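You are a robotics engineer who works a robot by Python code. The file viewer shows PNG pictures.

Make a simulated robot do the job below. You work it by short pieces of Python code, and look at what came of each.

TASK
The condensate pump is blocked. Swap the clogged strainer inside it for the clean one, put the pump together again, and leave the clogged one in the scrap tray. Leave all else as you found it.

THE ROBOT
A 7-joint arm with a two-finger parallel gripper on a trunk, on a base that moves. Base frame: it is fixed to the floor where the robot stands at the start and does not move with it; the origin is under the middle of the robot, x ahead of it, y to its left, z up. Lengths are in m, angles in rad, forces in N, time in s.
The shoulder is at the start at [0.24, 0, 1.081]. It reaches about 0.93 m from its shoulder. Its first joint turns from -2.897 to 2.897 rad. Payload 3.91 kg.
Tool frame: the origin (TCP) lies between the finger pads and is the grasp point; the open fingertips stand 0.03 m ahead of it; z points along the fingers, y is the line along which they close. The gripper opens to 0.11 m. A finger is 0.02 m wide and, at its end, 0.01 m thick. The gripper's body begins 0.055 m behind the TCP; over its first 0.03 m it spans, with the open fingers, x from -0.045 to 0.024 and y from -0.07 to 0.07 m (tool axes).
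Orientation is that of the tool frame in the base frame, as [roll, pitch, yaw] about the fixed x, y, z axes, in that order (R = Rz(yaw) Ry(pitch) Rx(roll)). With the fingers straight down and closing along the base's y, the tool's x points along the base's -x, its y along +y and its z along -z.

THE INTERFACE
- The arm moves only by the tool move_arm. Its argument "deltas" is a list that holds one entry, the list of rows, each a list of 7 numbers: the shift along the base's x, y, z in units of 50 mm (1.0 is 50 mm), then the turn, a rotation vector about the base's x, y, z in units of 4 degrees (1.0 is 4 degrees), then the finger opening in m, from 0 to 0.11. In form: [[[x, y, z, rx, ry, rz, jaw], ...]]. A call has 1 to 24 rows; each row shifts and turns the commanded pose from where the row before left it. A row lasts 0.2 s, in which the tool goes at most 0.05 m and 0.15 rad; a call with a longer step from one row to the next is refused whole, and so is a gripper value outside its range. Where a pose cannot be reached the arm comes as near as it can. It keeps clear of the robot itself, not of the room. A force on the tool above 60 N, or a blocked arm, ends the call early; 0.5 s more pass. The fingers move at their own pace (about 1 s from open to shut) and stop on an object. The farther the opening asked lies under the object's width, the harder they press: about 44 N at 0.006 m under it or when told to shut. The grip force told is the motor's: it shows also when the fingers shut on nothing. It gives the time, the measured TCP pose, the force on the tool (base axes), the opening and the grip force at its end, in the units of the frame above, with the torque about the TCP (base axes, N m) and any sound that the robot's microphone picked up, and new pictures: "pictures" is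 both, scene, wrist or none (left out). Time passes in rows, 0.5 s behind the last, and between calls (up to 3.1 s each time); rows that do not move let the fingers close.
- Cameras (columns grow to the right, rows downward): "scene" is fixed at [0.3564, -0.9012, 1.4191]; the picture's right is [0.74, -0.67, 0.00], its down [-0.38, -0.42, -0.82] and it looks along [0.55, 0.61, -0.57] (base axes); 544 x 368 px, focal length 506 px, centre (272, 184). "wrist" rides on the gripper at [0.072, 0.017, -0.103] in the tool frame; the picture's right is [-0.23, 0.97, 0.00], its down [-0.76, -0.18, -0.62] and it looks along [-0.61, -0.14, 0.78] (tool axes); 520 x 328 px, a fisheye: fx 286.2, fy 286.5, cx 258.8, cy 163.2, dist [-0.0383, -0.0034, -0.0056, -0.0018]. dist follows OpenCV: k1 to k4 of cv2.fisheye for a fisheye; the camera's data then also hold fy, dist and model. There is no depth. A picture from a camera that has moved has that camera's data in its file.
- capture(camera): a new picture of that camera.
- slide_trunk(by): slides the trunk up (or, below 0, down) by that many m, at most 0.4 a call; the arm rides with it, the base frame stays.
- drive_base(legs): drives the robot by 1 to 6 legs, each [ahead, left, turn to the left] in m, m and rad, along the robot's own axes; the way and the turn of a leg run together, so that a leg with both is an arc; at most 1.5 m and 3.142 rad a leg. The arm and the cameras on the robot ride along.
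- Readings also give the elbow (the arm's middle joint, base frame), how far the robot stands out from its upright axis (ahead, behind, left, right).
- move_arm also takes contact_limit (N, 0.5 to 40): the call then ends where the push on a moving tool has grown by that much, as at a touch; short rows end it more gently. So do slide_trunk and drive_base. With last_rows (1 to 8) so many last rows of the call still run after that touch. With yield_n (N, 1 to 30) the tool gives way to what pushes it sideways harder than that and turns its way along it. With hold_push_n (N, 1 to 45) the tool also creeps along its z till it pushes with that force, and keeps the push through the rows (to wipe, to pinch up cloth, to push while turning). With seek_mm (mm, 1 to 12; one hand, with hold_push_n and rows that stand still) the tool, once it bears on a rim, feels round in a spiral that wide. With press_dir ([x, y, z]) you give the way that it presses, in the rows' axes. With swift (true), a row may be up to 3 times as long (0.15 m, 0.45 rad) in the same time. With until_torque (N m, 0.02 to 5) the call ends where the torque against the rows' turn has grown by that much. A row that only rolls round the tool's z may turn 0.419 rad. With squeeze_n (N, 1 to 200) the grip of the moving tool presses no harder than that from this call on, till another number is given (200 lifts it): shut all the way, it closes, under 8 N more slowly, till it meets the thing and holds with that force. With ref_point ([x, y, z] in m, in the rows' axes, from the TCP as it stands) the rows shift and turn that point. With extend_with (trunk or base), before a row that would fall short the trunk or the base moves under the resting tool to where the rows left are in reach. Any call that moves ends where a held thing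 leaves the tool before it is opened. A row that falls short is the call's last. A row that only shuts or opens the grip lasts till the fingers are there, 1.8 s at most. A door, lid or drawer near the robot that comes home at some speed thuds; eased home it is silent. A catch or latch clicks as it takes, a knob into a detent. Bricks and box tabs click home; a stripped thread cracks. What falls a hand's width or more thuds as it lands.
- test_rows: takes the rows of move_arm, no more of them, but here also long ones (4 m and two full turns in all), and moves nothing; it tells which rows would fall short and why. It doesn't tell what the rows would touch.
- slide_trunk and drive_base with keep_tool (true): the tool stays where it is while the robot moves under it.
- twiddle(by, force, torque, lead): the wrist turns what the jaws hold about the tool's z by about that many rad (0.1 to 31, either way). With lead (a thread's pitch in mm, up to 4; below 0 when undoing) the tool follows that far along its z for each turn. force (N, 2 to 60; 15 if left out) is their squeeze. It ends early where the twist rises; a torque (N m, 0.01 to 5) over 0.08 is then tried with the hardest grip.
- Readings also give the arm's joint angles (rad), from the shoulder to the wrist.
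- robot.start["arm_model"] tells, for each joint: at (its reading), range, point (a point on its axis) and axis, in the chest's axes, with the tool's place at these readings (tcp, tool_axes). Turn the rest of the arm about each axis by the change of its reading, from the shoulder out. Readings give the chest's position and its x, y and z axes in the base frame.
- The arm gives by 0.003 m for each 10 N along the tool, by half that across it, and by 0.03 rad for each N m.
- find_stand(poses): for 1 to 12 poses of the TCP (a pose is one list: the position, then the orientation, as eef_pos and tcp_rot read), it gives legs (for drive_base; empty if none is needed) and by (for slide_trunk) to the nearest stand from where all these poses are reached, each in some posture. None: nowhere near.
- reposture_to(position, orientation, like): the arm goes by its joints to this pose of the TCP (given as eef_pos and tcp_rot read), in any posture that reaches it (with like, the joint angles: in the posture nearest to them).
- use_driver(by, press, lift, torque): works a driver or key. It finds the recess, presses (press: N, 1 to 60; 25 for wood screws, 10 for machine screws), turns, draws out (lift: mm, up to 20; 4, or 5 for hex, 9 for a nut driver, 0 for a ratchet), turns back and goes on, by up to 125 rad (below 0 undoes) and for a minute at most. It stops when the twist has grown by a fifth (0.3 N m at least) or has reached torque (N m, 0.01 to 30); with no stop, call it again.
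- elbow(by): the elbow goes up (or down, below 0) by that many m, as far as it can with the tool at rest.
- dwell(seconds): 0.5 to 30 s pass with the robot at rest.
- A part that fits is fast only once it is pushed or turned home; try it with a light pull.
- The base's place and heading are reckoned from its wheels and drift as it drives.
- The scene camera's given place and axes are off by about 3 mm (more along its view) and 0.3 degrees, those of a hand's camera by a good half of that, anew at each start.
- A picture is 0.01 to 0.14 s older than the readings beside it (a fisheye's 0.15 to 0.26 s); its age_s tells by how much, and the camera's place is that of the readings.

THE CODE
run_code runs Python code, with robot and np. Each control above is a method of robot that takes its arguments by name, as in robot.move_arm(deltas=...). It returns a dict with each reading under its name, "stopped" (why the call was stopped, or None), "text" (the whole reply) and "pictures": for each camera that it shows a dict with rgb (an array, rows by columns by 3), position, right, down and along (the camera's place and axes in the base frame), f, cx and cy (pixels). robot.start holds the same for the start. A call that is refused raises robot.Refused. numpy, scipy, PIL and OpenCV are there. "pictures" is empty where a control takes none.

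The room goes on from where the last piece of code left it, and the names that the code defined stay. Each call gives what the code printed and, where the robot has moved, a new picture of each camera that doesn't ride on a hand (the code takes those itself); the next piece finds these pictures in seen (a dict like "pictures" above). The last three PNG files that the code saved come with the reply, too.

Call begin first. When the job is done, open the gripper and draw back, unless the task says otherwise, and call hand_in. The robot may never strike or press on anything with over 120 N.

Request:
begin()

```text
The code runs in /workdir/runs/start0.
clock: 0.0
eef_pos: [0.3891, -0.3898, 1.0564]
tcp_rot: [3.141, 0.001, -3.141]
ft_force: [-0.6, -0.6, -0.5]
ft_torque: [0.03, -0.01, -0.01]
gripper_width: 0.11
finger_force: 0.0
joint angles: [0.093, 2.087, 1.396, 1.979, 1.03, 1.513, 1.038]
elbow: [0.5453, -0.0635, 1.2639]
trunk travel left (down, up): [-0.596, 0.087]
robot x, y, heading: [0.0016, 0.0027, -0.001]
stands out: [0.624, 0.34, 0.34, 0.459]
chest position: [0.1403, 0.0013, 1.0815]
chest axes: [[1.0, 0.0, 0.0], [0.0, 1.0, 0.0], [0.0, 0.0, 1.0]]
at 0 s; pictures: scene
```

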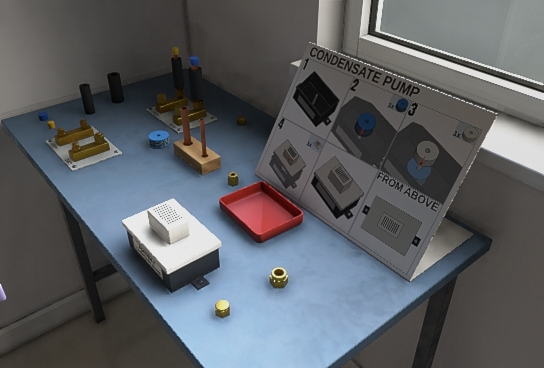

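```python
from PIL import Image
import cv2, os
print(robot.start.keys())
for k,v in robot.start.items():
    if k!='pictures': print(k, v)
r=robot.capture(camera='scene')
p=r['pictures']['scene']
print({k:v for k,v in p.items() if k!='rgb'})
def save(rgb,name,s=2,box=None):
    im=Image.fromarray(np.asarray(rgb).astype(np.uint8))
    if box: im=im.crop(box)
    im=im.resize((int(im.width*s),int(im.height*s)),Image.BICUBIC)
    im.save(name)
save(p['rgb'],'a.png',3)
save(p['rgb'],'b.png',5,(250,30,510,290))
r=robot.capture(camera='wrist')
w=r['pictures']['wrist']
print({k:v for k,v in w.items() if k!='rgb'})
save(w['rgb'],'c.png',2)
```

```text
dict_keys(['stopped', 'text', 'clock', 'eef_pos', 'tcp_rot', 'ft_force', 'ft_torque', 'gripper_width', 'finger_force', 'joint angles', 'elbow', 'trunk travel left (down, up)', 'robot x, y, heading', 'stands out', 'chest position', 'chest axes', 'pictures', 'arm_model'])
stopped None
text clock: 0.0
eef_pos: [0.3891, -0.3898, 1.0564]
tcp_rot: [3.141, 0.001, -3.141]
ft_force: [-0.6, -0.6, -0.5]
ft_torque: [0.03, -0.01, -0.01]
gripper_width: 0.11
finger_force: 0.0
joint angles: [0.093, 2.087, 1.396, 1.979, 1.03, 1.513, 1.038]
elbow: [0.5453, -0.0635, 1.2639]
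trunk travel left (down, up): [-0.596, 0.087]
robot x, y, heading: [0.0016, 0.0027, -0.001]
stands out: [0.624, 0.34, 0.34, 0.459]
chest position: [0.1403, 0.0013, 1.0815]
chest axes: [[1.0, 0.0, 0.0], [0.0, 1.0, 0.0], [0.0, 0.0, 1.0]]
clock 0.0
eef_pos [0.3891, -0.3898, 1.0564]
tcp_rot [3.141, 0.001, -3.141]
ft_force [-0.6, -0.6, -0.5]
ft_torque [0.03, -0.01, -0.01]
gripper_width 0.11
finger_force 0.0
joint angles [0.093, 2.087, 1.396, 1.979, 1.03, 1.513, 1.038]
elbow [0.5453, -0.0635, 1.2639]
trunk travel left (down, up) [-0.596, 0.087]
robot x, y, heading [0.0016, 0.0027, -0.001]
stands out [0.624, 0.34, 0.34, 0.459]
chest position [0.1403, 0.0013, 1.0815]
chest axes [[1.0, 0.0, 0.0], [0.0, 1.0, 0.0], [0.0, 0.0, 1.0]]
arm_model {'at': [0.09338, 2.08829, 1.39626, 1.97973, 1.02992, 1.5125, 1.03847], 'range': [[-2.86234, 2.86234], [-1.15192, 2.16421], [-2.56563, 2.56563], [0.03491, 2.56563], [-2.86234, 2.86234], [-2.00713, 2.00713], [-3.00197, 3.00197]], 'point': [[0.1, 0.0, 0.1], [0.1, 0.0, 0.0], [0.1935, -0.0087, 0.0534], [0.4053, -0.0635, 0.1834], [0.3724, -0.1788, 0.1948], [0.2483, -0.3894, 0.1806], [0.2483, -0.3894, 0.1106]], 'axis': [[0.0, 0.0, -1.0], [-0.0932, -0.9956, 0.0], [0.8653, -0.081, 0.4947], [0.4688, -0.2184, -0.8559], [-0.5068, -0.8601, -0.0582], [0.8616, -0.5077, 0.0], [-0.0001, -0.0001, -1.0]], 'slides': [False, False, False, False, False, False, False], 'tcp': [0.2483, -0.3894, -0.0244], 'tool_axes': [[-1.0, 0.0001, 0.0001], [0.0001, 1.0, -0.0001], [-0.0001, -0.0001, -1.0]]}
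{'position': array([ 0.3564, -0.9012,  1.4191]), 'right': array([ 0.7414, -0.671 ,  0.    ]), 'down': array([-0.3816, -0.4217, -0.8225]), 'along': array([ 0.5519,  0.6098, -0.5687]), 'f': 505.5, 'cx': 272.0, 'cy': 184.0, 'age_s': 0.069}
{'position': array([ 0.316 , -0.3718,  1.1583]), 'right': array([2.270e-01, 9.739e-01, 6.000e-04]), 'down': array([ 0.7625, -0.1782,  0.6219]), 'along': array([ 0.6058, -0.1407, -0.783 ]), 'f': 286.2, 'cx': 258.8, 'cy': 163.2, 'fy': 286.5, 'dist': array([-0.0383, -0.0034, -0.0056, -0.0018]), 'model': 'fisheye', 'age_s': 0.234}
at 0 s; pictures: a.png, b.png, c.png
```

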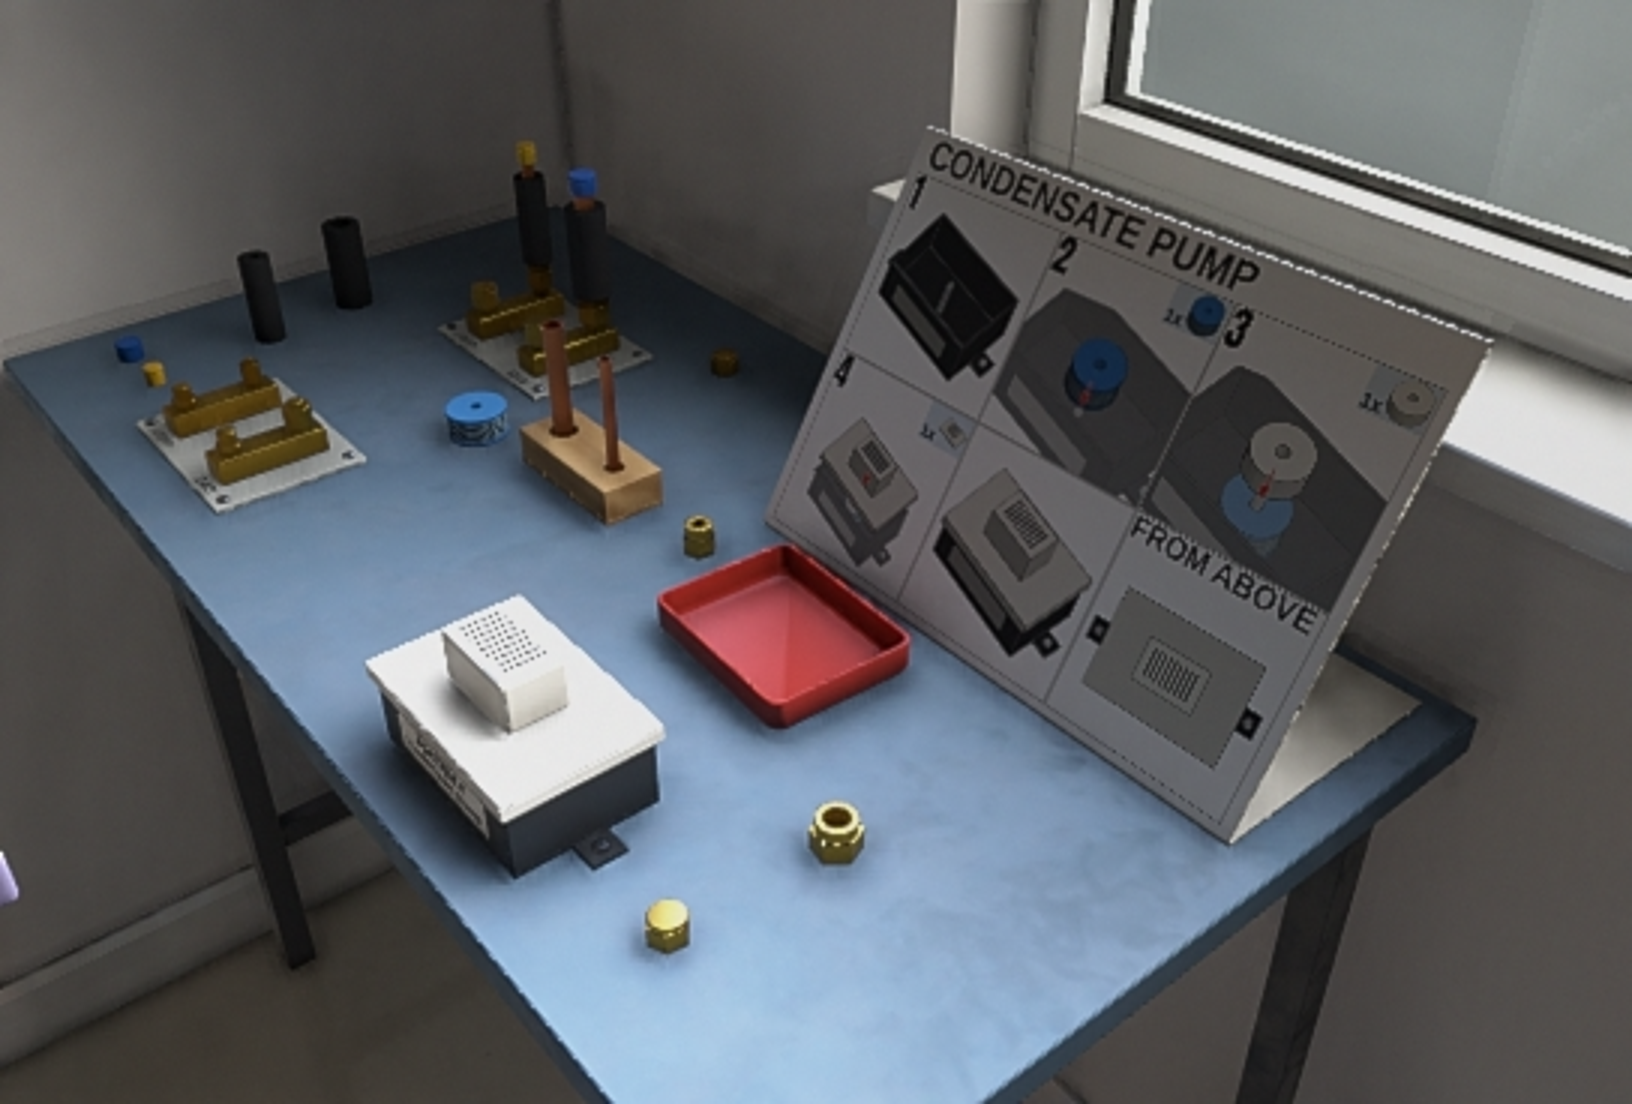

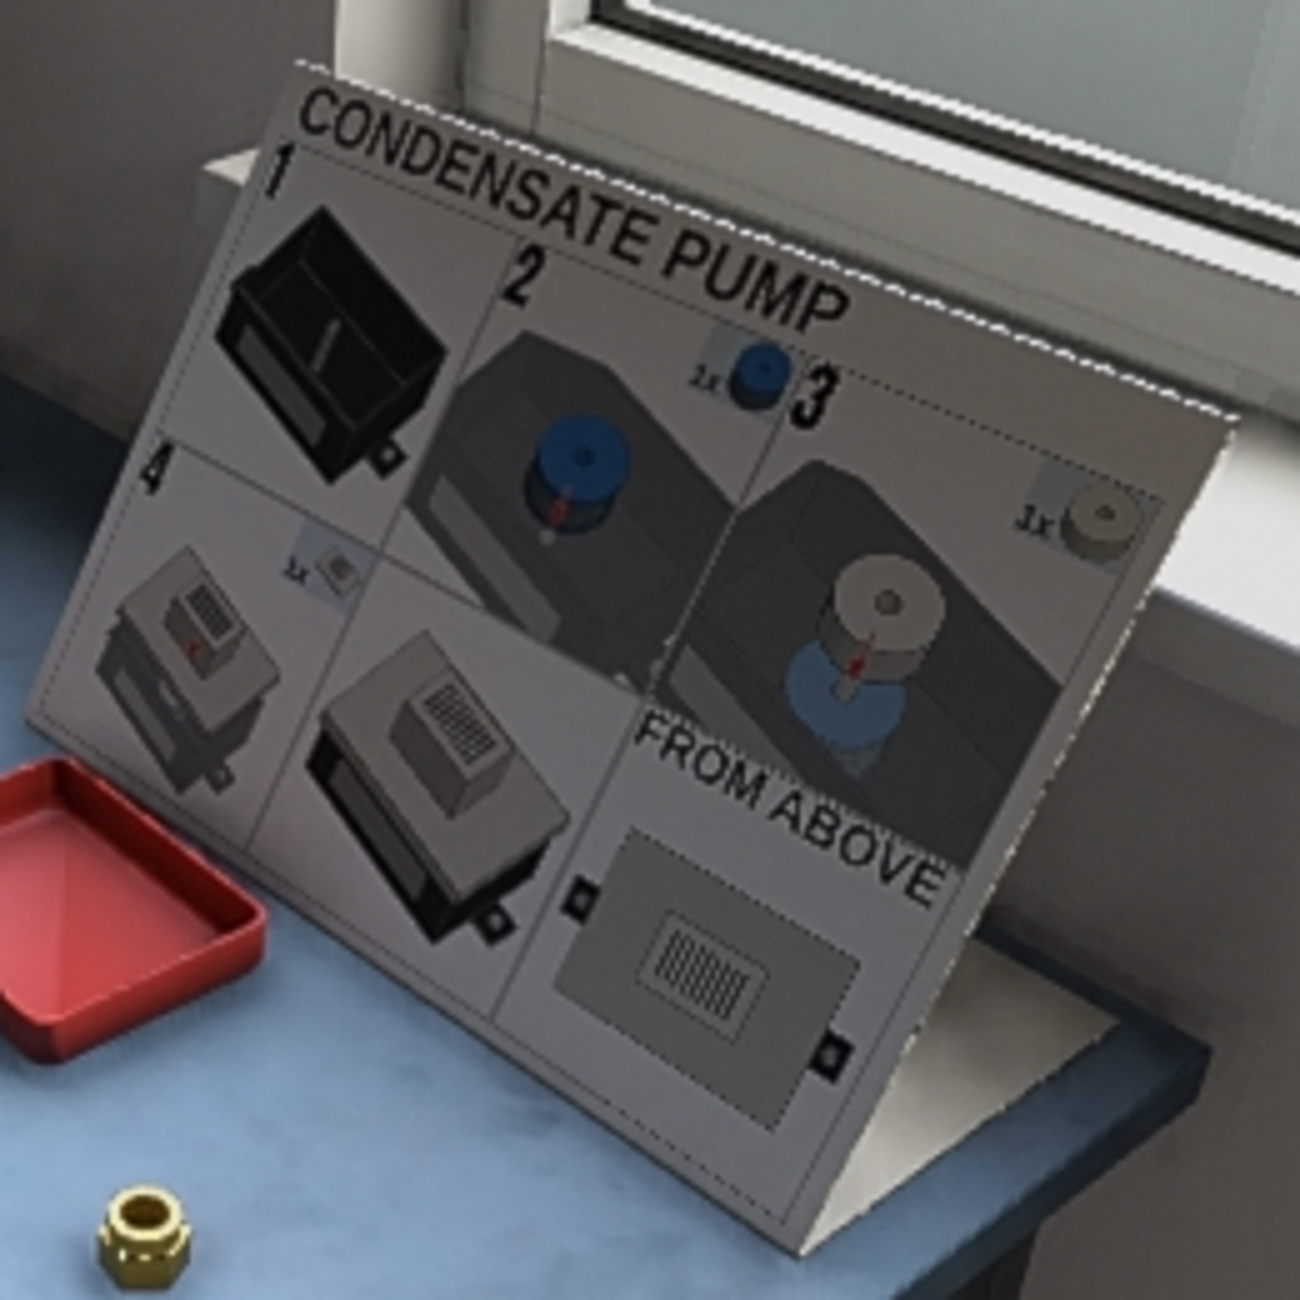

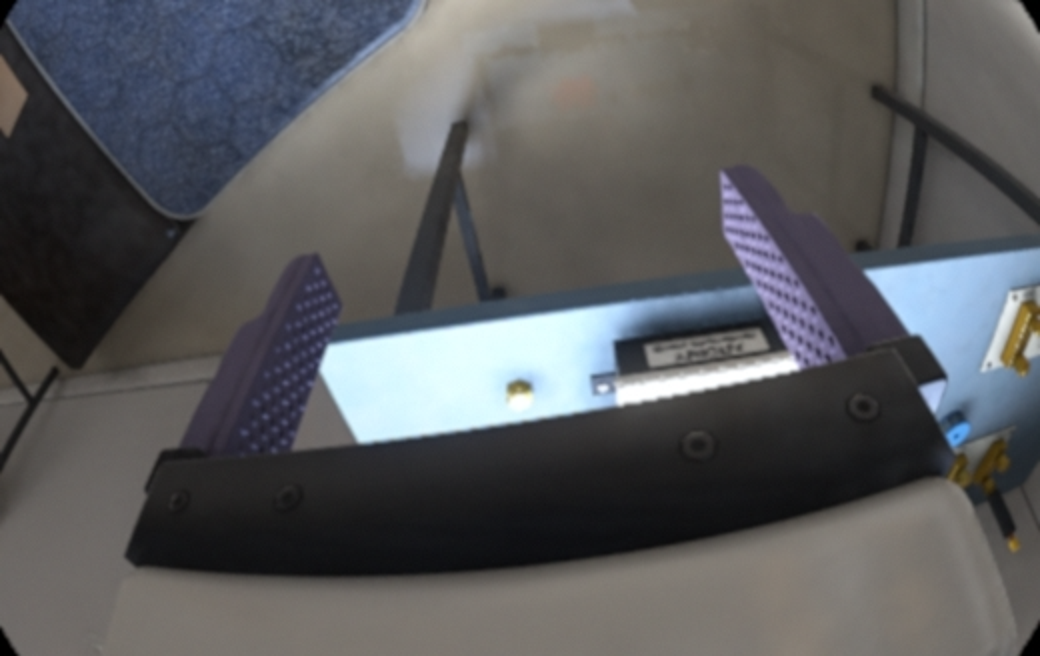

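```python
from scipy.spatial.transform import Rotation as Rot
def ray(c,u,v):
    if c.get('model')=='fisheye':
        K=np.array([[c['f'],0,c['cx']],[0,c['fy'],c['cy']],[0,0,1.]])
        xd=(u-c['cx'])/c['f']; yd=(v-c['cy'])/c['fy']
        rd=np.hypot(xd,yd); k=c['dist']; th=rd
        for _ in range(30):
            f=th*(1+k[0]*th**2+k[1]*th**4+k[2]*th**6+k[3]*th**8)-rd
            df=1+3*k[0]*th**2+5*k[1]*th**4+7*k[2]*th**6+9*k[3]*th**8
            th-=f/df
        s=np.sin(th)/rd if rd>1e-9 else 1
        d=np.array(c['right'])*xd*s+np.array(c['down'])*yd*s+np.array(c['along'])*np.cos(th)
    else:
        d=np.array(c['right'])*(u-c['cx'])/c['f']+np.array(c['down'])*(v-c['cy'])/c['f']+np.array(c['along'])
    return np.array(c['position'],float), d/np.linalg.norm(d)
def proj(c,P):
    P=np.asarray(P,float)-np.array(c['position'])
    x=P@np.array(c['right']); y=P@np.array(c['down']); z=P@np.array(c['along'])
    if c.get('model')=='fisheye':
        r=np.hypot(x,y); th=np.arctan2(r,z); k=c['dist']
        rd=th*(1+k[0]*th**2+k[1]*th**4+k[2]*th**6+k[3]*th**8)
        return np.stack([c['cx']+c['f']*rd*x/r, c['cy']+c['fy']*rd*y/r],-1)
    return np.stack([c['cx']+c['f']*x/z, c['cy']+c['f']*y/z],-1)
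def onz(c,u,v,z):
    o,d=ray(c,u,v); return o+d*(z-o[2])/d[2]
def tri(obs):
    A=np.zeros((3,3)); b=np.zeros(3)
    rs=[ray(*o) for o in obs]
    for o,d in rs:
        M=np.eye(3)-np.outer(d,d); A+=M; b+=M@o
    P=np.linalg.solve(A,b)
    return P,[float(np.linalg.norm(np.cross(P-o,d))) for o,d in rs]
np.set_printoptions(precision=4,suppress=True)
S0=p; W0=w
print(tri([(p,222.5,308.5),(w,259.5,197)]))
print(tri([(p,601/3,847/3),(w,301.5,192)]))
print(tri([(p,476/3,406/3),(w,479,217)]))
print(tri([(p,502/3,815/3),(w,308,191)]))
```

```text
(array([ 0.6601, -0.45  ,  0.8094]), [0.0009490998492572632, 0.0009490998492573348])
(array([ 0.6694, -0.3772,  0.8052]), [0.0009128554974125211, 0.0009128554974125436])
(array([0.8666, 0.0658, 0.8261]), [0.001626047995013636, 0.0016260479950134586])
(array([ 0.6189, -0.3667,  0.8557]), [0.0006123750691060291, 0.0006123750691060346])
at 0 s; pictures: none, as the robot has not moved
```

```python
for n,(u,v,z) in dict(lidA=(367,662,.857),lidB=(502,815,.857),lidC=(664,730,.857),motA=(443,628,.89),motB=(520,596,.89),motC=(567,671,.89),motD=(505,697,.89),
  trayA=(658,600,.82),trayB=(786,545,.82),trayC=(912,635,.82),trayD=(780,708,.82),strain=(476,406,.823),cardL=(767,522,.8),cardR=(1229,842,.8),tabA=(5,365,.8),tabB=(1475,718,.8),tabC=(610,1090,.8),
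  nut=(836,835,.81),cap=(667,930,.81),nut2=(699,540,.81),wood=(607,495,.83),wood2=(522,430,.83)).items():
    print(n,onz(p,u/3,v/3,z))
print(robot.test_rows(deltas=[[[4,2,0,0,0,0,.11]]])['text'])
```

```text
lidA [ 0.629  -0.2053  0.857 ]
lidB [ 0.6189 -0.3673  0.857 ]
lidC [ 0.7221 -0.3709  0.857 ]
motA [ 0.6604 -0.2474  0.89  ]
motB [ 0.7101 -0.2507  0.89  ]
motC [ 0.6908 -0.3273  0.89  ]
motD [ 0.6534 -0.3233  0.89  ]
trayA [ 0.8224 -0.2299  0.82  ]
trayB [ 0.928  -0.2383  0.82  ]
trayC [ 0.9206 -0.3699  0.82  ]
trayD [ 0.8104 -0.3672  0.82  ]
strain [0.8708 0.074  0.823 ]
cardL [ 0.9565 -0.1842  0.8   ]
cardR [ 0.937  -0.6058  0.8   ]
tabA [0.6246 0.4511 0.8   ]
tabB [ 1.1386 -0.6455  0.8   ]
tabC [ 0.5836 -0.5045  0.8   ]
nut [ 0.7701 -0.4607  0.81  ]
cap [ 0.6587 -0.452   0.81  ]
nut2 [ 0.8956 -0.1808  0.81  ]
wood [ 0.8647 -0.1146  0.83  ]
wood2 [0.8709 0.0059 0.83  ]
every row is in reach
at 0 s; pictures: scene
```

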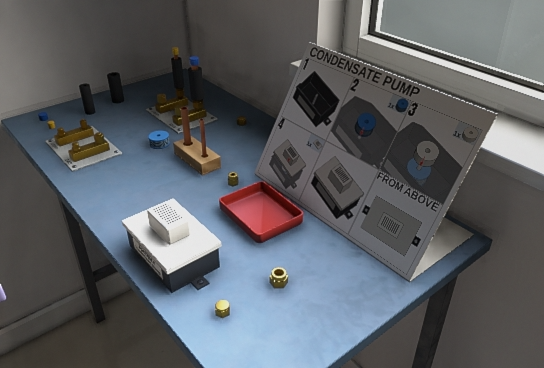

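```python
ST={'r':robot.start,'jaw':0.11}
def upd(r):
    if 'eef_pos' in r: ST['r']=r
    return r
def pos(): return np.array(ST['r']['eef_pos'],float)
def rot(): return Rot.from_euler('xyz',ST['r']['tcp_rot'])
def Rdown(yaw=0,tilt=0):
    # yaw in deg about base z from the start orientation; tilt about own y
    return Rot.from_euler('z',yaw,degrees=True)*Rot.from_euler('y',tilt,degrees=True)*Rot.from_matrix(np.diag([-1.,1,-1]))
def rows_to(P,R=None,jaw=None,step=0.03,astep=0.1,p0=None,R0=None):
    p0=pos() if p0 is None else p0; R0=rot() if R0 is None else R0
    d=np.asarray(P,float)-p0
    rv=(R*R0.inv()).as_rotvec() if R is not None else np.zeros(3)
    n=int(max(1,np.ceil(np.linalg.norm(d)/step),np.ceil(np.linalg.norm(rv)/astep)))
    j=ST['jaw'] if jaw is None else jaw
    return [list(map(float,np.r_[d/n/0.05, np.degrees(rv)/n/4, j]))]*n
def brief(r):
    print('pos',r['eef_pos'],'rot',r['tcp_rot'],'F',r['ft_force'],'T',r['ft_torque'],'w',r['gripper_width'],'ff',r['finger_force'],'stop',r['stopped'])
    known=('clock','eef_pos','tcp_rot','ft_force','ft_torque','gripper_width','finger_force','joint angles','elbow','trunk travel','robot x','stands out','chest')
    for l in r['text'].split('\n'):
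        if not l.startswith(known): print('   >',l)
def go(P,R=None,jaw=None,step=0.03,astep=0.1,quiet=False,**kw):
    rows=rows_to(P,R,jaw,step,astep)
    if jaw is not None: ST['jaw']=jaw
    while rows:
        r=upd(robot.move_arm(deltas=[rows[:24]],**kw)); rows=rows[24:]
        if r['stopped']: break
    if not quiet: brief(r)
    return r
def rel(d,**kw): return go(pos()+np.array(d,float),**kw)
def grip(j,n=1,**kw):
    ST['jaw']=j
    r=upd(robot.move_arm(deltas=[[[0,0,0,0,0,0,j]]*n],**kw)); brief(r); return r
PICS={}
def wpic(name,s=2.5,flip=False):
    c=robot.capture(camera='wrist')['pictures']['wrist']; PICS[name]=c
    save(c['rgb'],name+'.png',s); return c
def spic(name,s=5,box=None):
    c=robot.capture(camera='scene')['pictures']['scene']; PICS[name]=c
    save(c['rgb'],name+'.png',s,box); return c
r=go([0.60,-0.29,1.0],Rdown(0))
print(r['joint angles'],r['elbow'])
c=wpic('w1')
```

```text
pos [0.5982, -0.2892, 0.9986] rot [-3.141, -0.001, -3.141] F [0.4, -0.6, 0.0] T [0.06, 0.0, -0.01] w 0.11 ff 0.1 stop None
   > joints allow a turn about the tool's z of: [1.396, -4.538]
[-0.305, 1.819, 1.421, 1.899, 1.285, 1.627, 1.522] [0.583, 0.0724, 1.1758]
at 2 s; pictures: scene, w1.png
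```

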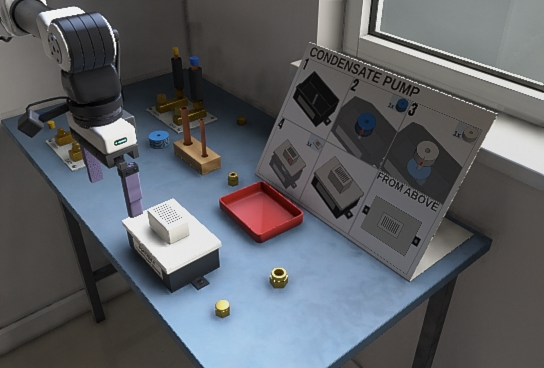

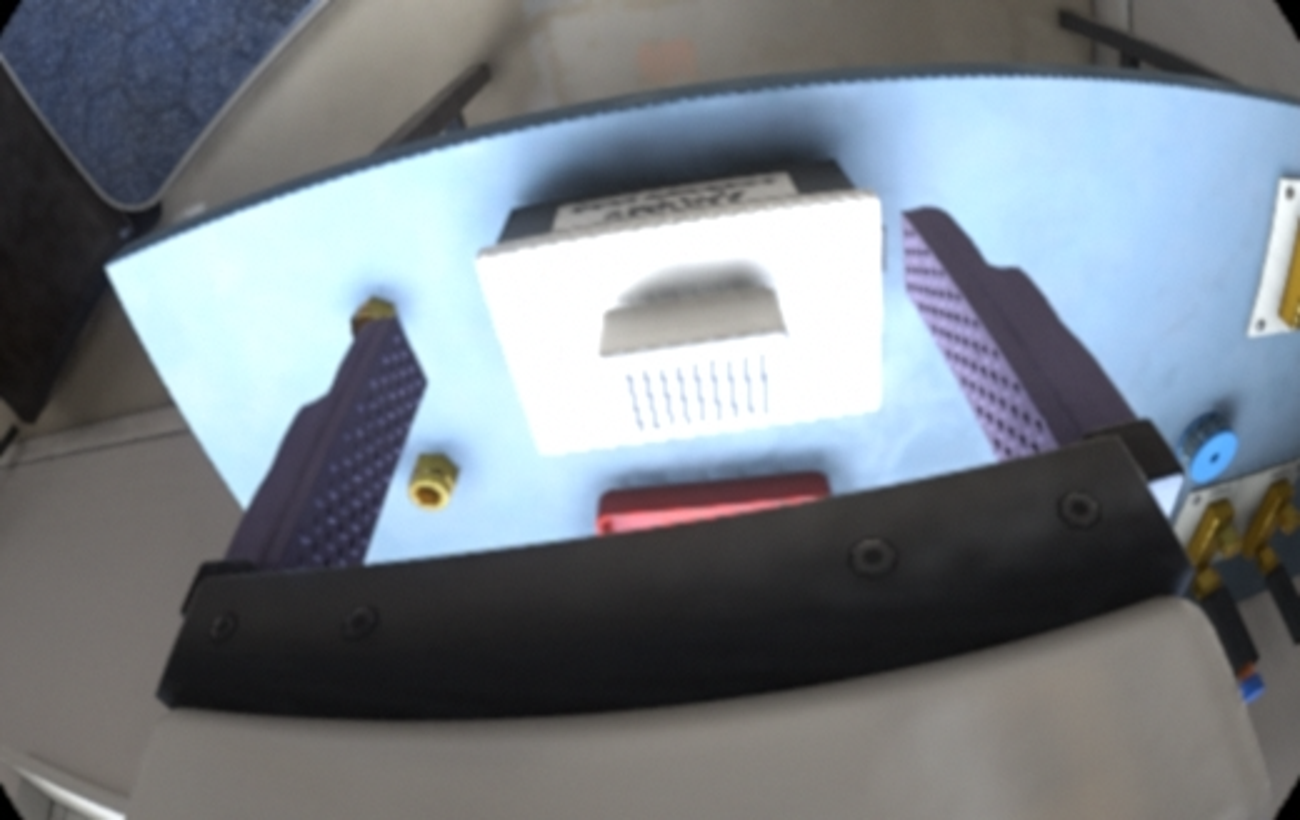

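```python
save(S0['rgb'],'a.png',10,(115,190,235,300))
save(PICS['w1']['rgb'],'b.png',6,(180,55,370,195))
```

```text
at 2 s; pictures: a.png, b.png
```

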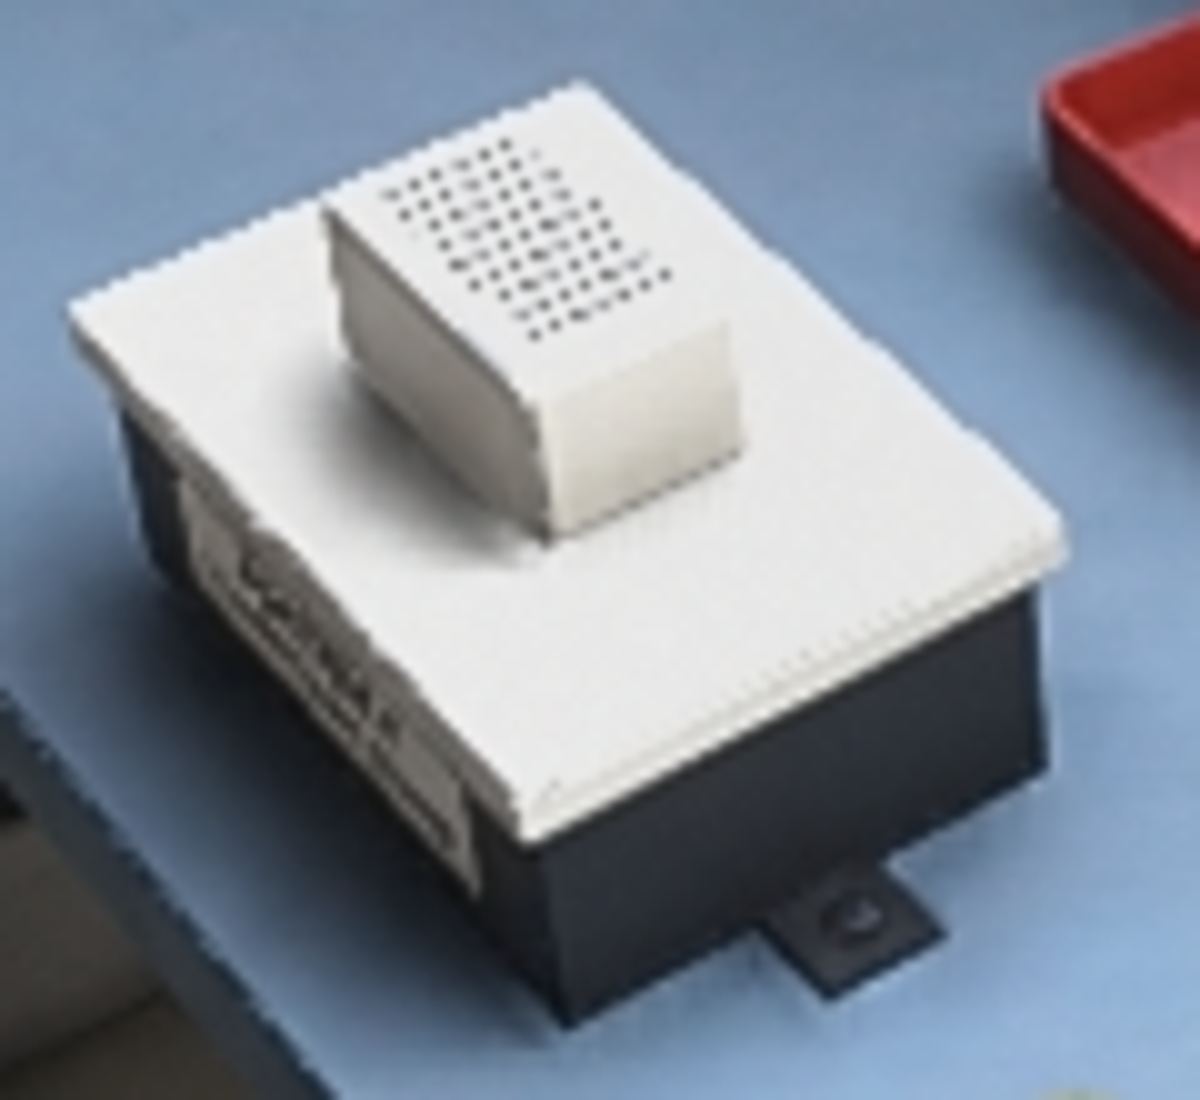

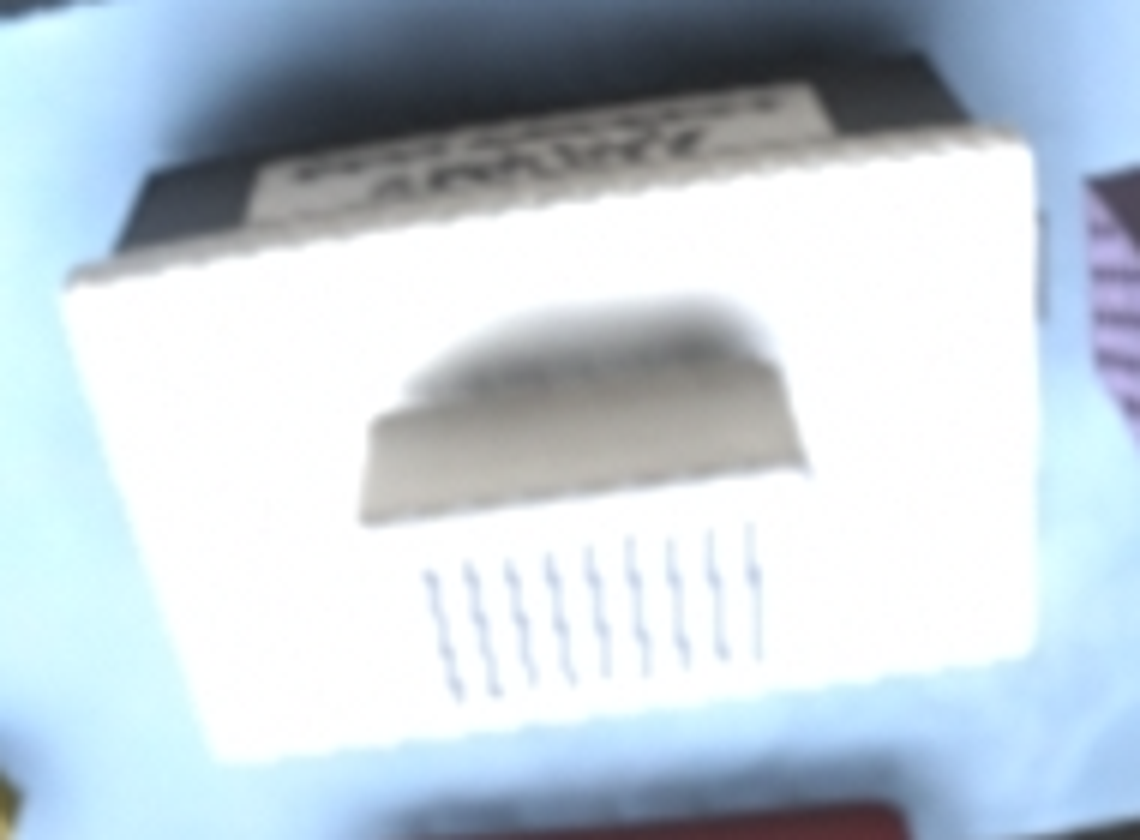

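```python
def S(u,v): return (S0,115+u/10,190+v/10)
def W(u,v): return (PICS['w1'],180+u/6,55+v/6)
for n,a,b in [('lid -x-y',S(522,812),W(62,292)),('lid -x+y',S(68,305),W(1032,152)),('lid +x-y',S(1062,520),W(218,765)),
 ('mot -x-y',S(537,402),W(359,528)),('mot -x+y',S(324,205),W(811,475)),('motbase -x-y',S(551,542),W(370,420)),('motbase -x+y',S(350,358),W(778,365)),('tank bot -x-y',S(568,1030),W(150,172)),('lidlow',S(527,843),W(72,270))]:
    print(n,*tri([a,b]))
print(onz(*S(728,315),.893),onz(*S(743,455),.858),onz(*S(1048,768),.8),onz(*W(1033,652),.858),onz(*W(922,55),.8))
```

```text
lid -x-y [ 0.6242 -0.3641  0.8561] [0.0040561707128735185, 0.004056170712873494]
lid -x+y [ 0.6301 -0.2104  0.8636] [0.00427704910243751, 0.0042770491024375175]
lid +x-y [ 0.725  -0.3696  0.8606] [0.002815558464658113, 0.0028155584646580643]
mot -x-y [ 0.6579 -0.321   0.8932] [0.0025791524460807755, 0.0025791524460807513]
mot -x+y [ 0.6591 -0.2554  0.897 ] [0.004105949635000925, 0.00410594963500107]
motbase -x-y [ 0.6571 -0.3206  0.8635] [0.002743467042877647, 0.0027434670428776635]
motbase -x+y [ 0.6595 -0.2551  0.8632] [0.004479251807040912, 0.004479251807040753]
tank bot -x-y [ 0.628  -0.3598  0.8005] [0.0037176437431663046, 0.0037176437431660275]
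lidlow [ 0.6241 -0.3638  0.8489] [0.003783932916339447, 0.003783932916339412]
[ 0.6907 -0.3245  0.893 ] [ 0.6933 -0.3194  0.858 ] [ 0.7197 -0.3643  0.8   ] [ 0.7387 -0.2136  0.858 ] [ 0.6403 -0.2133  0.8   ]
at 2 s; pictures: none, as the robot has not moved
```

```python
r=go([0.70,-0.29,0.99],Rdown(0)); c=wpic('w2')
r=go([0.68,-0.30,0.99],Rdown(60)); print(r['joint angles']); c=wpic('w3')
r=go([0.68,-0.27,0.99],Rdown(-60)); print(r['joint angles']); c=wpic('w4')
```

```text
pos [0.7012, -0.2914, 0.9907] rot [-3.141, -0.003, 3.141] F [-0.6, -0.2, 0.0] T [0.01, 0.03, 0.02] w 0.11 ff 0.1 stop None
   > joints allow a turn about the tool's z of: [1.222, -4.887]
pos [0.68, -0.2998, 0.9882] rot [3.139, 0.004, -2.095] F [-0.5, 0.2, 1.0] T [-0.01, -0.02, 0.01] w 0.11 ff 0.0 stop None
   > joints allow a turn about the tool's z of: [2.269, -3.84]
[-0.241, 1.861, 1.548, 1.63, 1.281, 1.58, 0.698]
pos [0.6798, -0.2698, 0.9919] rot [-3.137, 0.002, 2.094] F [-0.1, 0.7, 0.5] T [0.01, 0.04, 0.0] w 0.11 ff 0.1 stop None
   > joints allow a turn about the tool's z of: [0.175, -5.934]
[-0.312, 1.728, 1.41, 1.695, 1.391, 1.709, 2.78]
at 11 s; pictures: scene, w2.png, w3.png, w4.png
```

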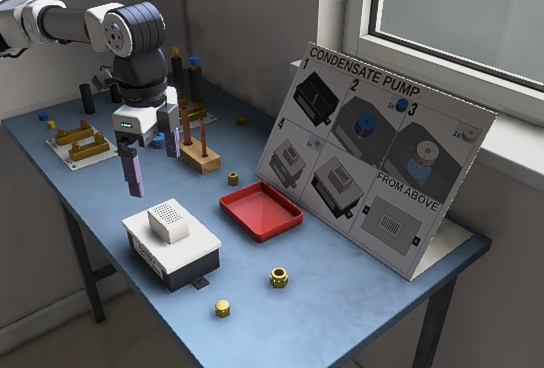

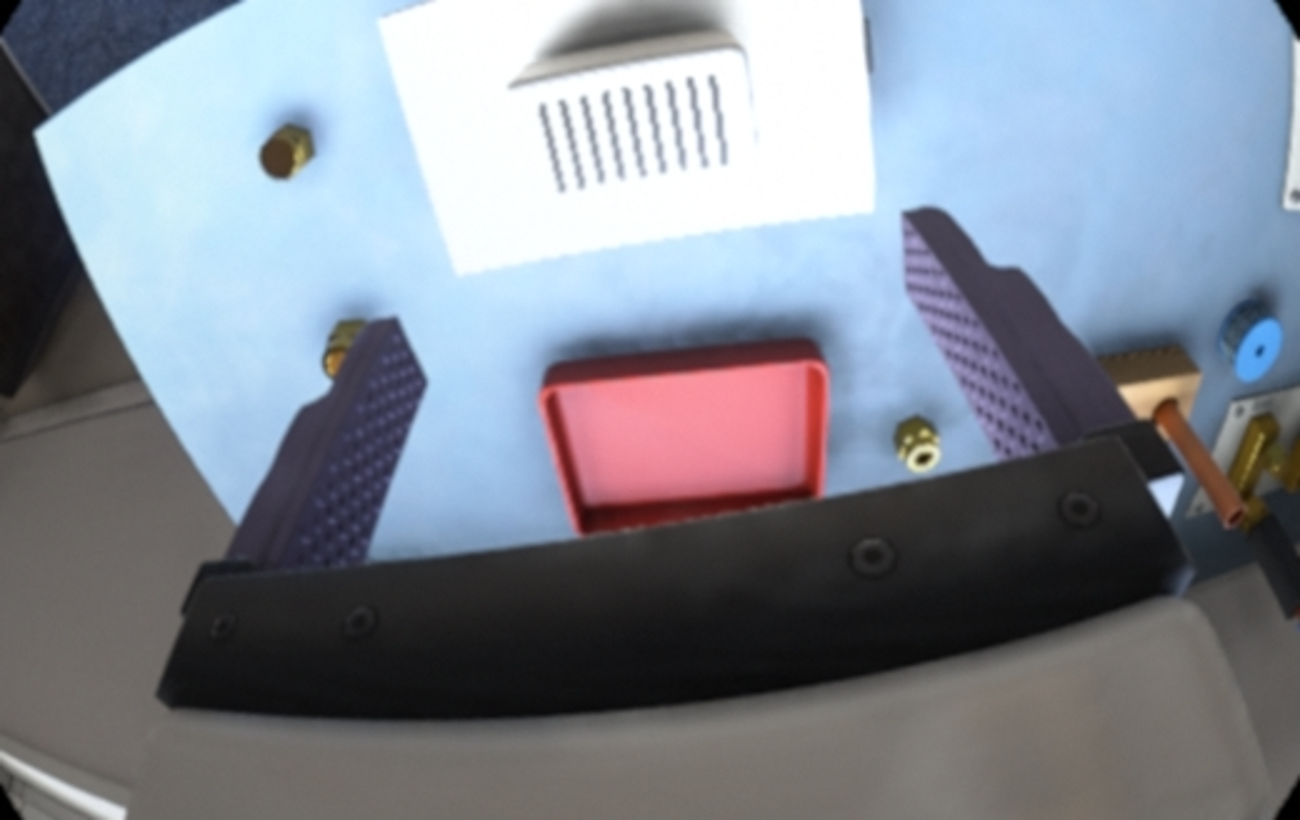

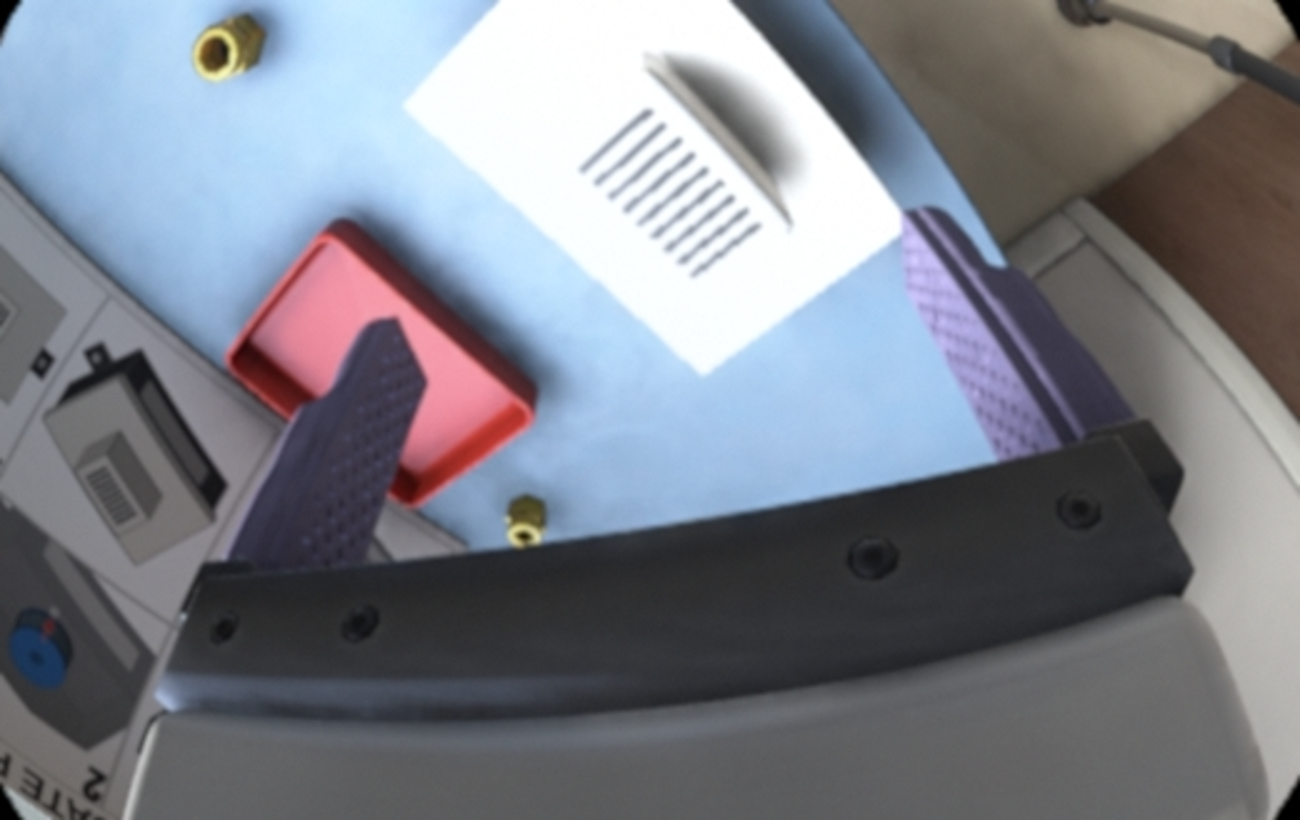

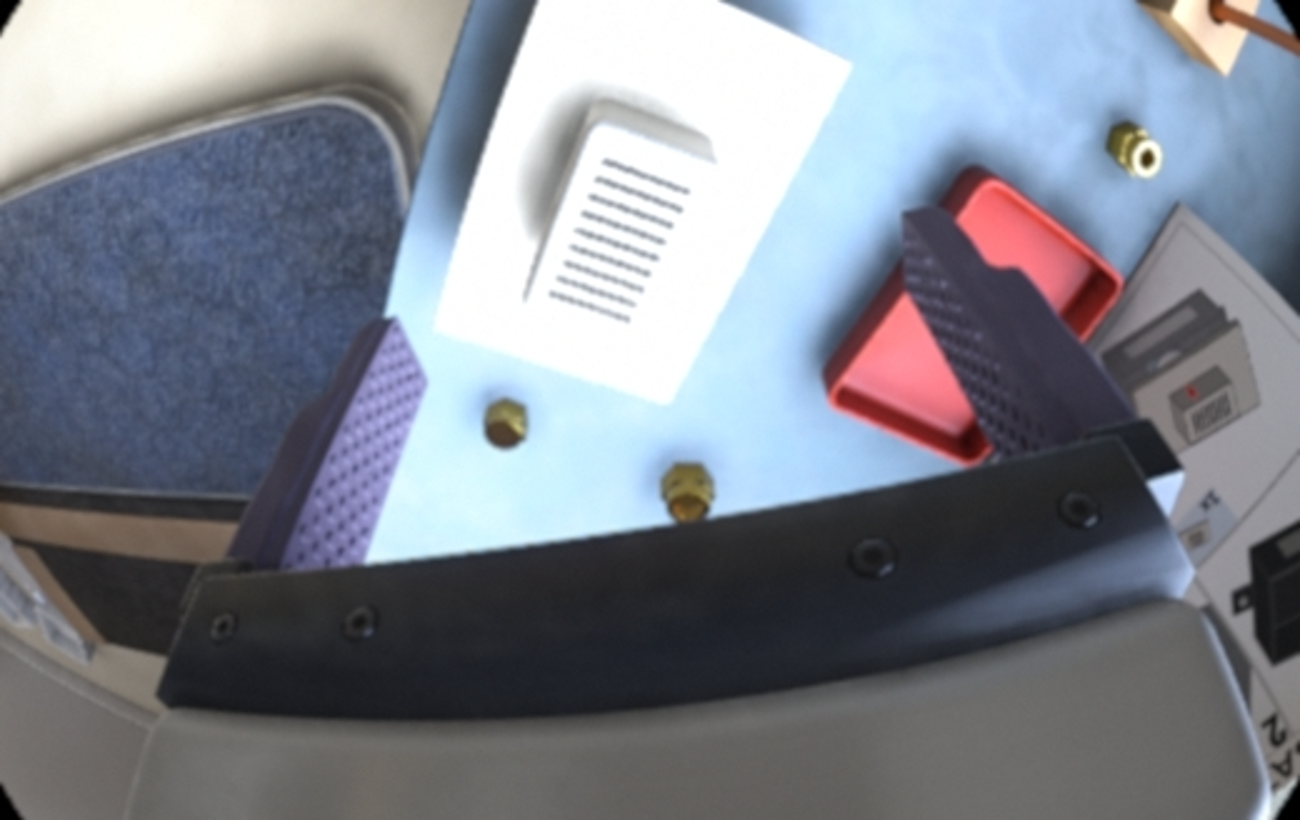

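```python
def z6(u,v): return (180+u/6,55+v/6)
def q(u,v): return (u/2.5,v/2.5)
OBS={'A':{'w1':z6(62,292),'w2':q(380,19),'w4':q(434,331)},
'C':{'w1':z6(218,765),'w2':q(457,275),'w3':q(404,105),'w4':q(668,405)},
'D':{'w1':z6(1033,652),'w2':q(874,211),'w3':q(703,376),'w4':q(852,65)},
'g1':{'w1':z6(428,568),'w2':q(542,103),'w3':q(650,109),'w4':q(549,294)},
'g2':{'w1':z6(458,700),'w2':q(562,192),'w3':q(582,172),'w4':q(630,321)},
'g3':{'w1':z6(750,522),'w2':q(714,75),'w3':q(759,224),'w4':q(603,161)},
'g4':{'w1':z6(760,662),'w2':q(725,166),'w3':q(694,276),'w4':q(690,191)},
'n1':{'w2':q(923,457),'w3':q(525,536),'w4':q(1146,158)},
'n2':{'w1':q(429,494),'w3':q(215,53),'w4':q(688,506)},
}
for k,o in OBS.items():
    P,e=tri([(PICS[n],*uv) for n,uv in o.items()]); print(k,P,np.round(np.array(e)*1000,1))
```

```text
A [ 0.6235 -0.3597  0.8698] [0.6 4.6 4.1]
C [ 0.7207 -0.3674  0.87  ] [1.2 4.  1.9 3.9]
D [ 0.7302 -0.2172  0.8674] [1.4 3.9 5.7 1.7]
g1 [ 0.6629 -0.3132  0.9008] [2.5 3.6 3.6 3.7]
g2 [ 0.6892 -0.3144  0.9017] [1.5 4.1 2.3 2.8]
g3 [ 0.6658 -0.266   0.9   ] [2.2 4.  4.7 1.8]
g4 [ 0.6917 -0.2675  0.9012] [1.3 4.6 4.5 1.4]
n1 [ 0.8687 -0.1945  0.8538] [2.4 5.8 3.7]
n2 [ 0.759  -0.4485  0.8424] [1.9 6.  4.5]
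at 11 s; pictures: none, as the robot has not moved
```

```python
from scipy.optimize import least_squares
def corr(c,x):
    c=dict(c); M=np.stack([c['right'],c['down'],c['along']],1)
    c['position']=np.array(c['position'])+M@x[:3]
    M=M@Rot.from_rotvec(x[3:6]).as_matrix()
    c['right'],c['down'],c['along']=M[:,0],M[:,1],M[:,2]
    return c
def fit(OBS,sp=0.003,sr=0.005):
    keys=list(OBS); P0=[tri([(PICS[n],*uv) for n,uv in OBS[k].items()])[0] for k in keys]
    def f(x):
        res=[x[:3]/sp,x[3:6]/sr]
        for i,k in enumerate(keys):
            for n,uv in OBS[k].items():
                res.append((proj(corr(PICS[n],x),x[6+3*i:9+3*i])-np.array(uv))/0.7)
        return np.concatenate(res)
    s=least_squares(f,np.r_[np.zeros(6),np.concatenate(P0)],x_scale=0.001)
    print('mount',s.x[:6],'rms px',np.sqrt(np.mean(s.fun[6:]**2))*0.7)
    for i,k in enumerate(keys): print(k,s.x[6+3*i:9+3*i])
    return s
s=fit(OBS); s=fit(OBS,0.03,0.05)
for n in ['w1','w2','w3','w4']: print(n,{k:v for k,v in PICS[n].items() if k in('position','right','down','along','age_s')})
```

```text
mount [ 0.0004 -0.0066 -0.0012 -0.0173 -0.0048  0.0027] rms px 2.6635592700531054
A [ 0.6219 -0.3607  0.8658]
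C [ 0.7208 -0.3697  0.8655]
D [ 0.7312 -0.2165  0.8625]
g1 [ 0.6622 -0.3144  0.894 ]
g2 [ 0.689  -0.3156  0.8958]
g3 [ 0.6652 -0.2657  0.8935]
g4 [ 0.6918 -0.2673  0.895 ]
n1 [ 0.8721 -0.194   0.8499]
n2 [ 0.7594 -0.4512  0.8409]
mount [ 0.0004 -0.1611  0.1885 -0.0337 -0.0035  0.0012] rms px 2.4191364060542546
A [ 0.6221 -0.3604  0.6248]
C [ 0.7193 -0.3682  0.627 ]
D [ 0.7296 -0.2172  0.6235]
g1 [ 0.6617 -0.3141  0.653 ]
g2 [ 0.6882 -0.3152  0.6551]
g3 [ 0.6647 -0.2658  0.6521]
g4 [ 0.691  -0.2673  0.6539]
n1 [ 0.8671 -0.195   0.6135]
n2 [ 0.7564 -0.4468  0.6054]
w1 {'position': array([ 0.5259, -0.2718,  1.1018]), 'right': array([ 0.228 ,  0.9737, -0.0023]), 'down': array([ 0.7631, -0.1771,  0.6216]), 'along': array([ 0.6048, -0.1435, -0.7834]), 'age_s': 0.259}
w2 {'position': array([ 0.6278, -0.2736,  1.0937]), 'right': array([ 0.2285,  0.9736, -0.0029]), 'down': array([ 0.7638, -0.1775,  0.6205]), 'along': array([ 0.6035, -0.144 , -0.7842]), 'age_s': 0.248}
w3 {'position': array([ 0.6283, -0.3536,  1.092 ]), 'right': array([-0.729 ,  0.6846,  0.003 ]), 'down': array([0.5361, 0.5681, 0.6244]), 'along': array([ 0.4258,  0.4568, -0.7811]), 'age_s': 0.254}
w4 {'position': array([ 0.6572, -0.1985,  1.0957]), 'right': array([ 0.9568,  0.2908, -0.0013]), 'down': array([ 0.2285, -0.7488,  0.6223]), 'along': array([ 0.1799, -0.5957, -0.7828]), 'age_s': 0.237}
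at 11 s; pictures: none, as the robot has not moved
```

```python
r=upd(robot.dwell(seconds=0.7)); brief(r)
c=wpic('w4b'); print({k:v for k,v in c.items() if k in('position','right','down','along','age_s')})
a=cv2.cvtColor(PICS['w4']['rgb'],cv2.COLOR_RGB2GRAY).astype(np.float32); b=cv2.cvtColor(c['rgb'],cv2.COLOR_RGB2GRAY).astype(np.float32)
print(cv2.phaseCorrelate(a[0:190,170:350],b[0:190,170:350]))
x=fit(OBS).x
for i,k in enumerate(OBS):
    print(k,{n:np.round(proj(corr(PICS[n],x),x[6+3*i:9+3*i])-np.array(uv),1) for n,uv in OBS[k].items()})
```

```text
pos [0.6797, -0.2699, 0.9918] rot [-3.137, 0.001, 2.097] F [0.0, 0.4, 1.0] T [0.02, 0.03, -0.01] w 0.11 ff 0.1 stop None
   > mean force: [-0.03, -0.21, -0.03]
{'position': array([ 0.6569, -0.1987,  1.0956]), 'right': array([ 0.9561,  0.2931, -0.0016]), 'down': array([ 0.2304, -0.7482,  0.6223]), 'along': array([ 0.1811, -0.5954, -0.7828]), 'age_s': 0.235}
((0.7688038106522441, 0.5295913870870379), 0.43353461821873984)
mount [ 0.0004 -0.0066 -0.0012 -0.0173 -0.0048  0.0027] rms px 2.6635592700531054
A [ 0.6219 -0.3607  0.8658]
C [ 0.7208 -0.3697  0.8655]
D [ 0.7312 -0.2165  0.8625]
g1 [ 0.6622 -0.3144  0.894 ]
g2 [ 0.689  -0.3156  0.8958]
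g3 [ 0.6652 -0.2657  0.8935]
g4 [ 0.6918 -0.2673  0.895 ]
n1 [ 0.8721 -0.194   0.8499]
n2 [ 0.7594 -0.4512  0.8409]
A {'w1': array([ 0.4, -0. ]), 'w2': array([-0.4, -4.1]), 'w4': array([3.9, 2.7])}
C {'w1': array([-1.2, -1.2]), 'w2': array([-1.9, -2.9]), 'w3': array([1.2, 1.8]), 'w4': array([3.6, 2.1])}
D {'w1': array([-1. , -1.1]), 'w2': array([ 0.3, -3.1]), 'w3': array([-3.4,  4.2]), 'w4': array([-0.8,  0. ])}
g1 {'w1': array([-2.9, -3.8]), 'w2': array([-2.5, -2.8]), 'w3': array([1.5, 4.7]), 'w4': array([4.6, 2.6])}
g2 {'w1': array([-1.9, -1.9]), 'w2': array([-1.8, -3.9]), 'w3': array([0.3, 3.4]), 'w4': array([3.5, 2. ])}
g3 {'w1': array([-1.6, -4. ]), 'w2': array([-1.8, -3.8]), 'w3': array([-1.1,  6. ]), 'w4': array([2.3, 2.2])}
g4 {'w1': array([-0.9, -3. ]), 'w2': array([-0.7, -4.8]), 'w3': array([-2.4,  5.1]), 'w4': array([1.5, 2.3])}
n1 {'w2': array([ 0.7, -1.7]), 'w3': array([-2.4,  2.3]), 'w4': array([-1.3, -0.4])}
n2 {'w1': array([-0.3,  1.1]), 'w3': array([ 2.9, -2.6]), 'w4': array([3.7, 2.3])}
at 12 s; pictures: scene, w4b.png
```

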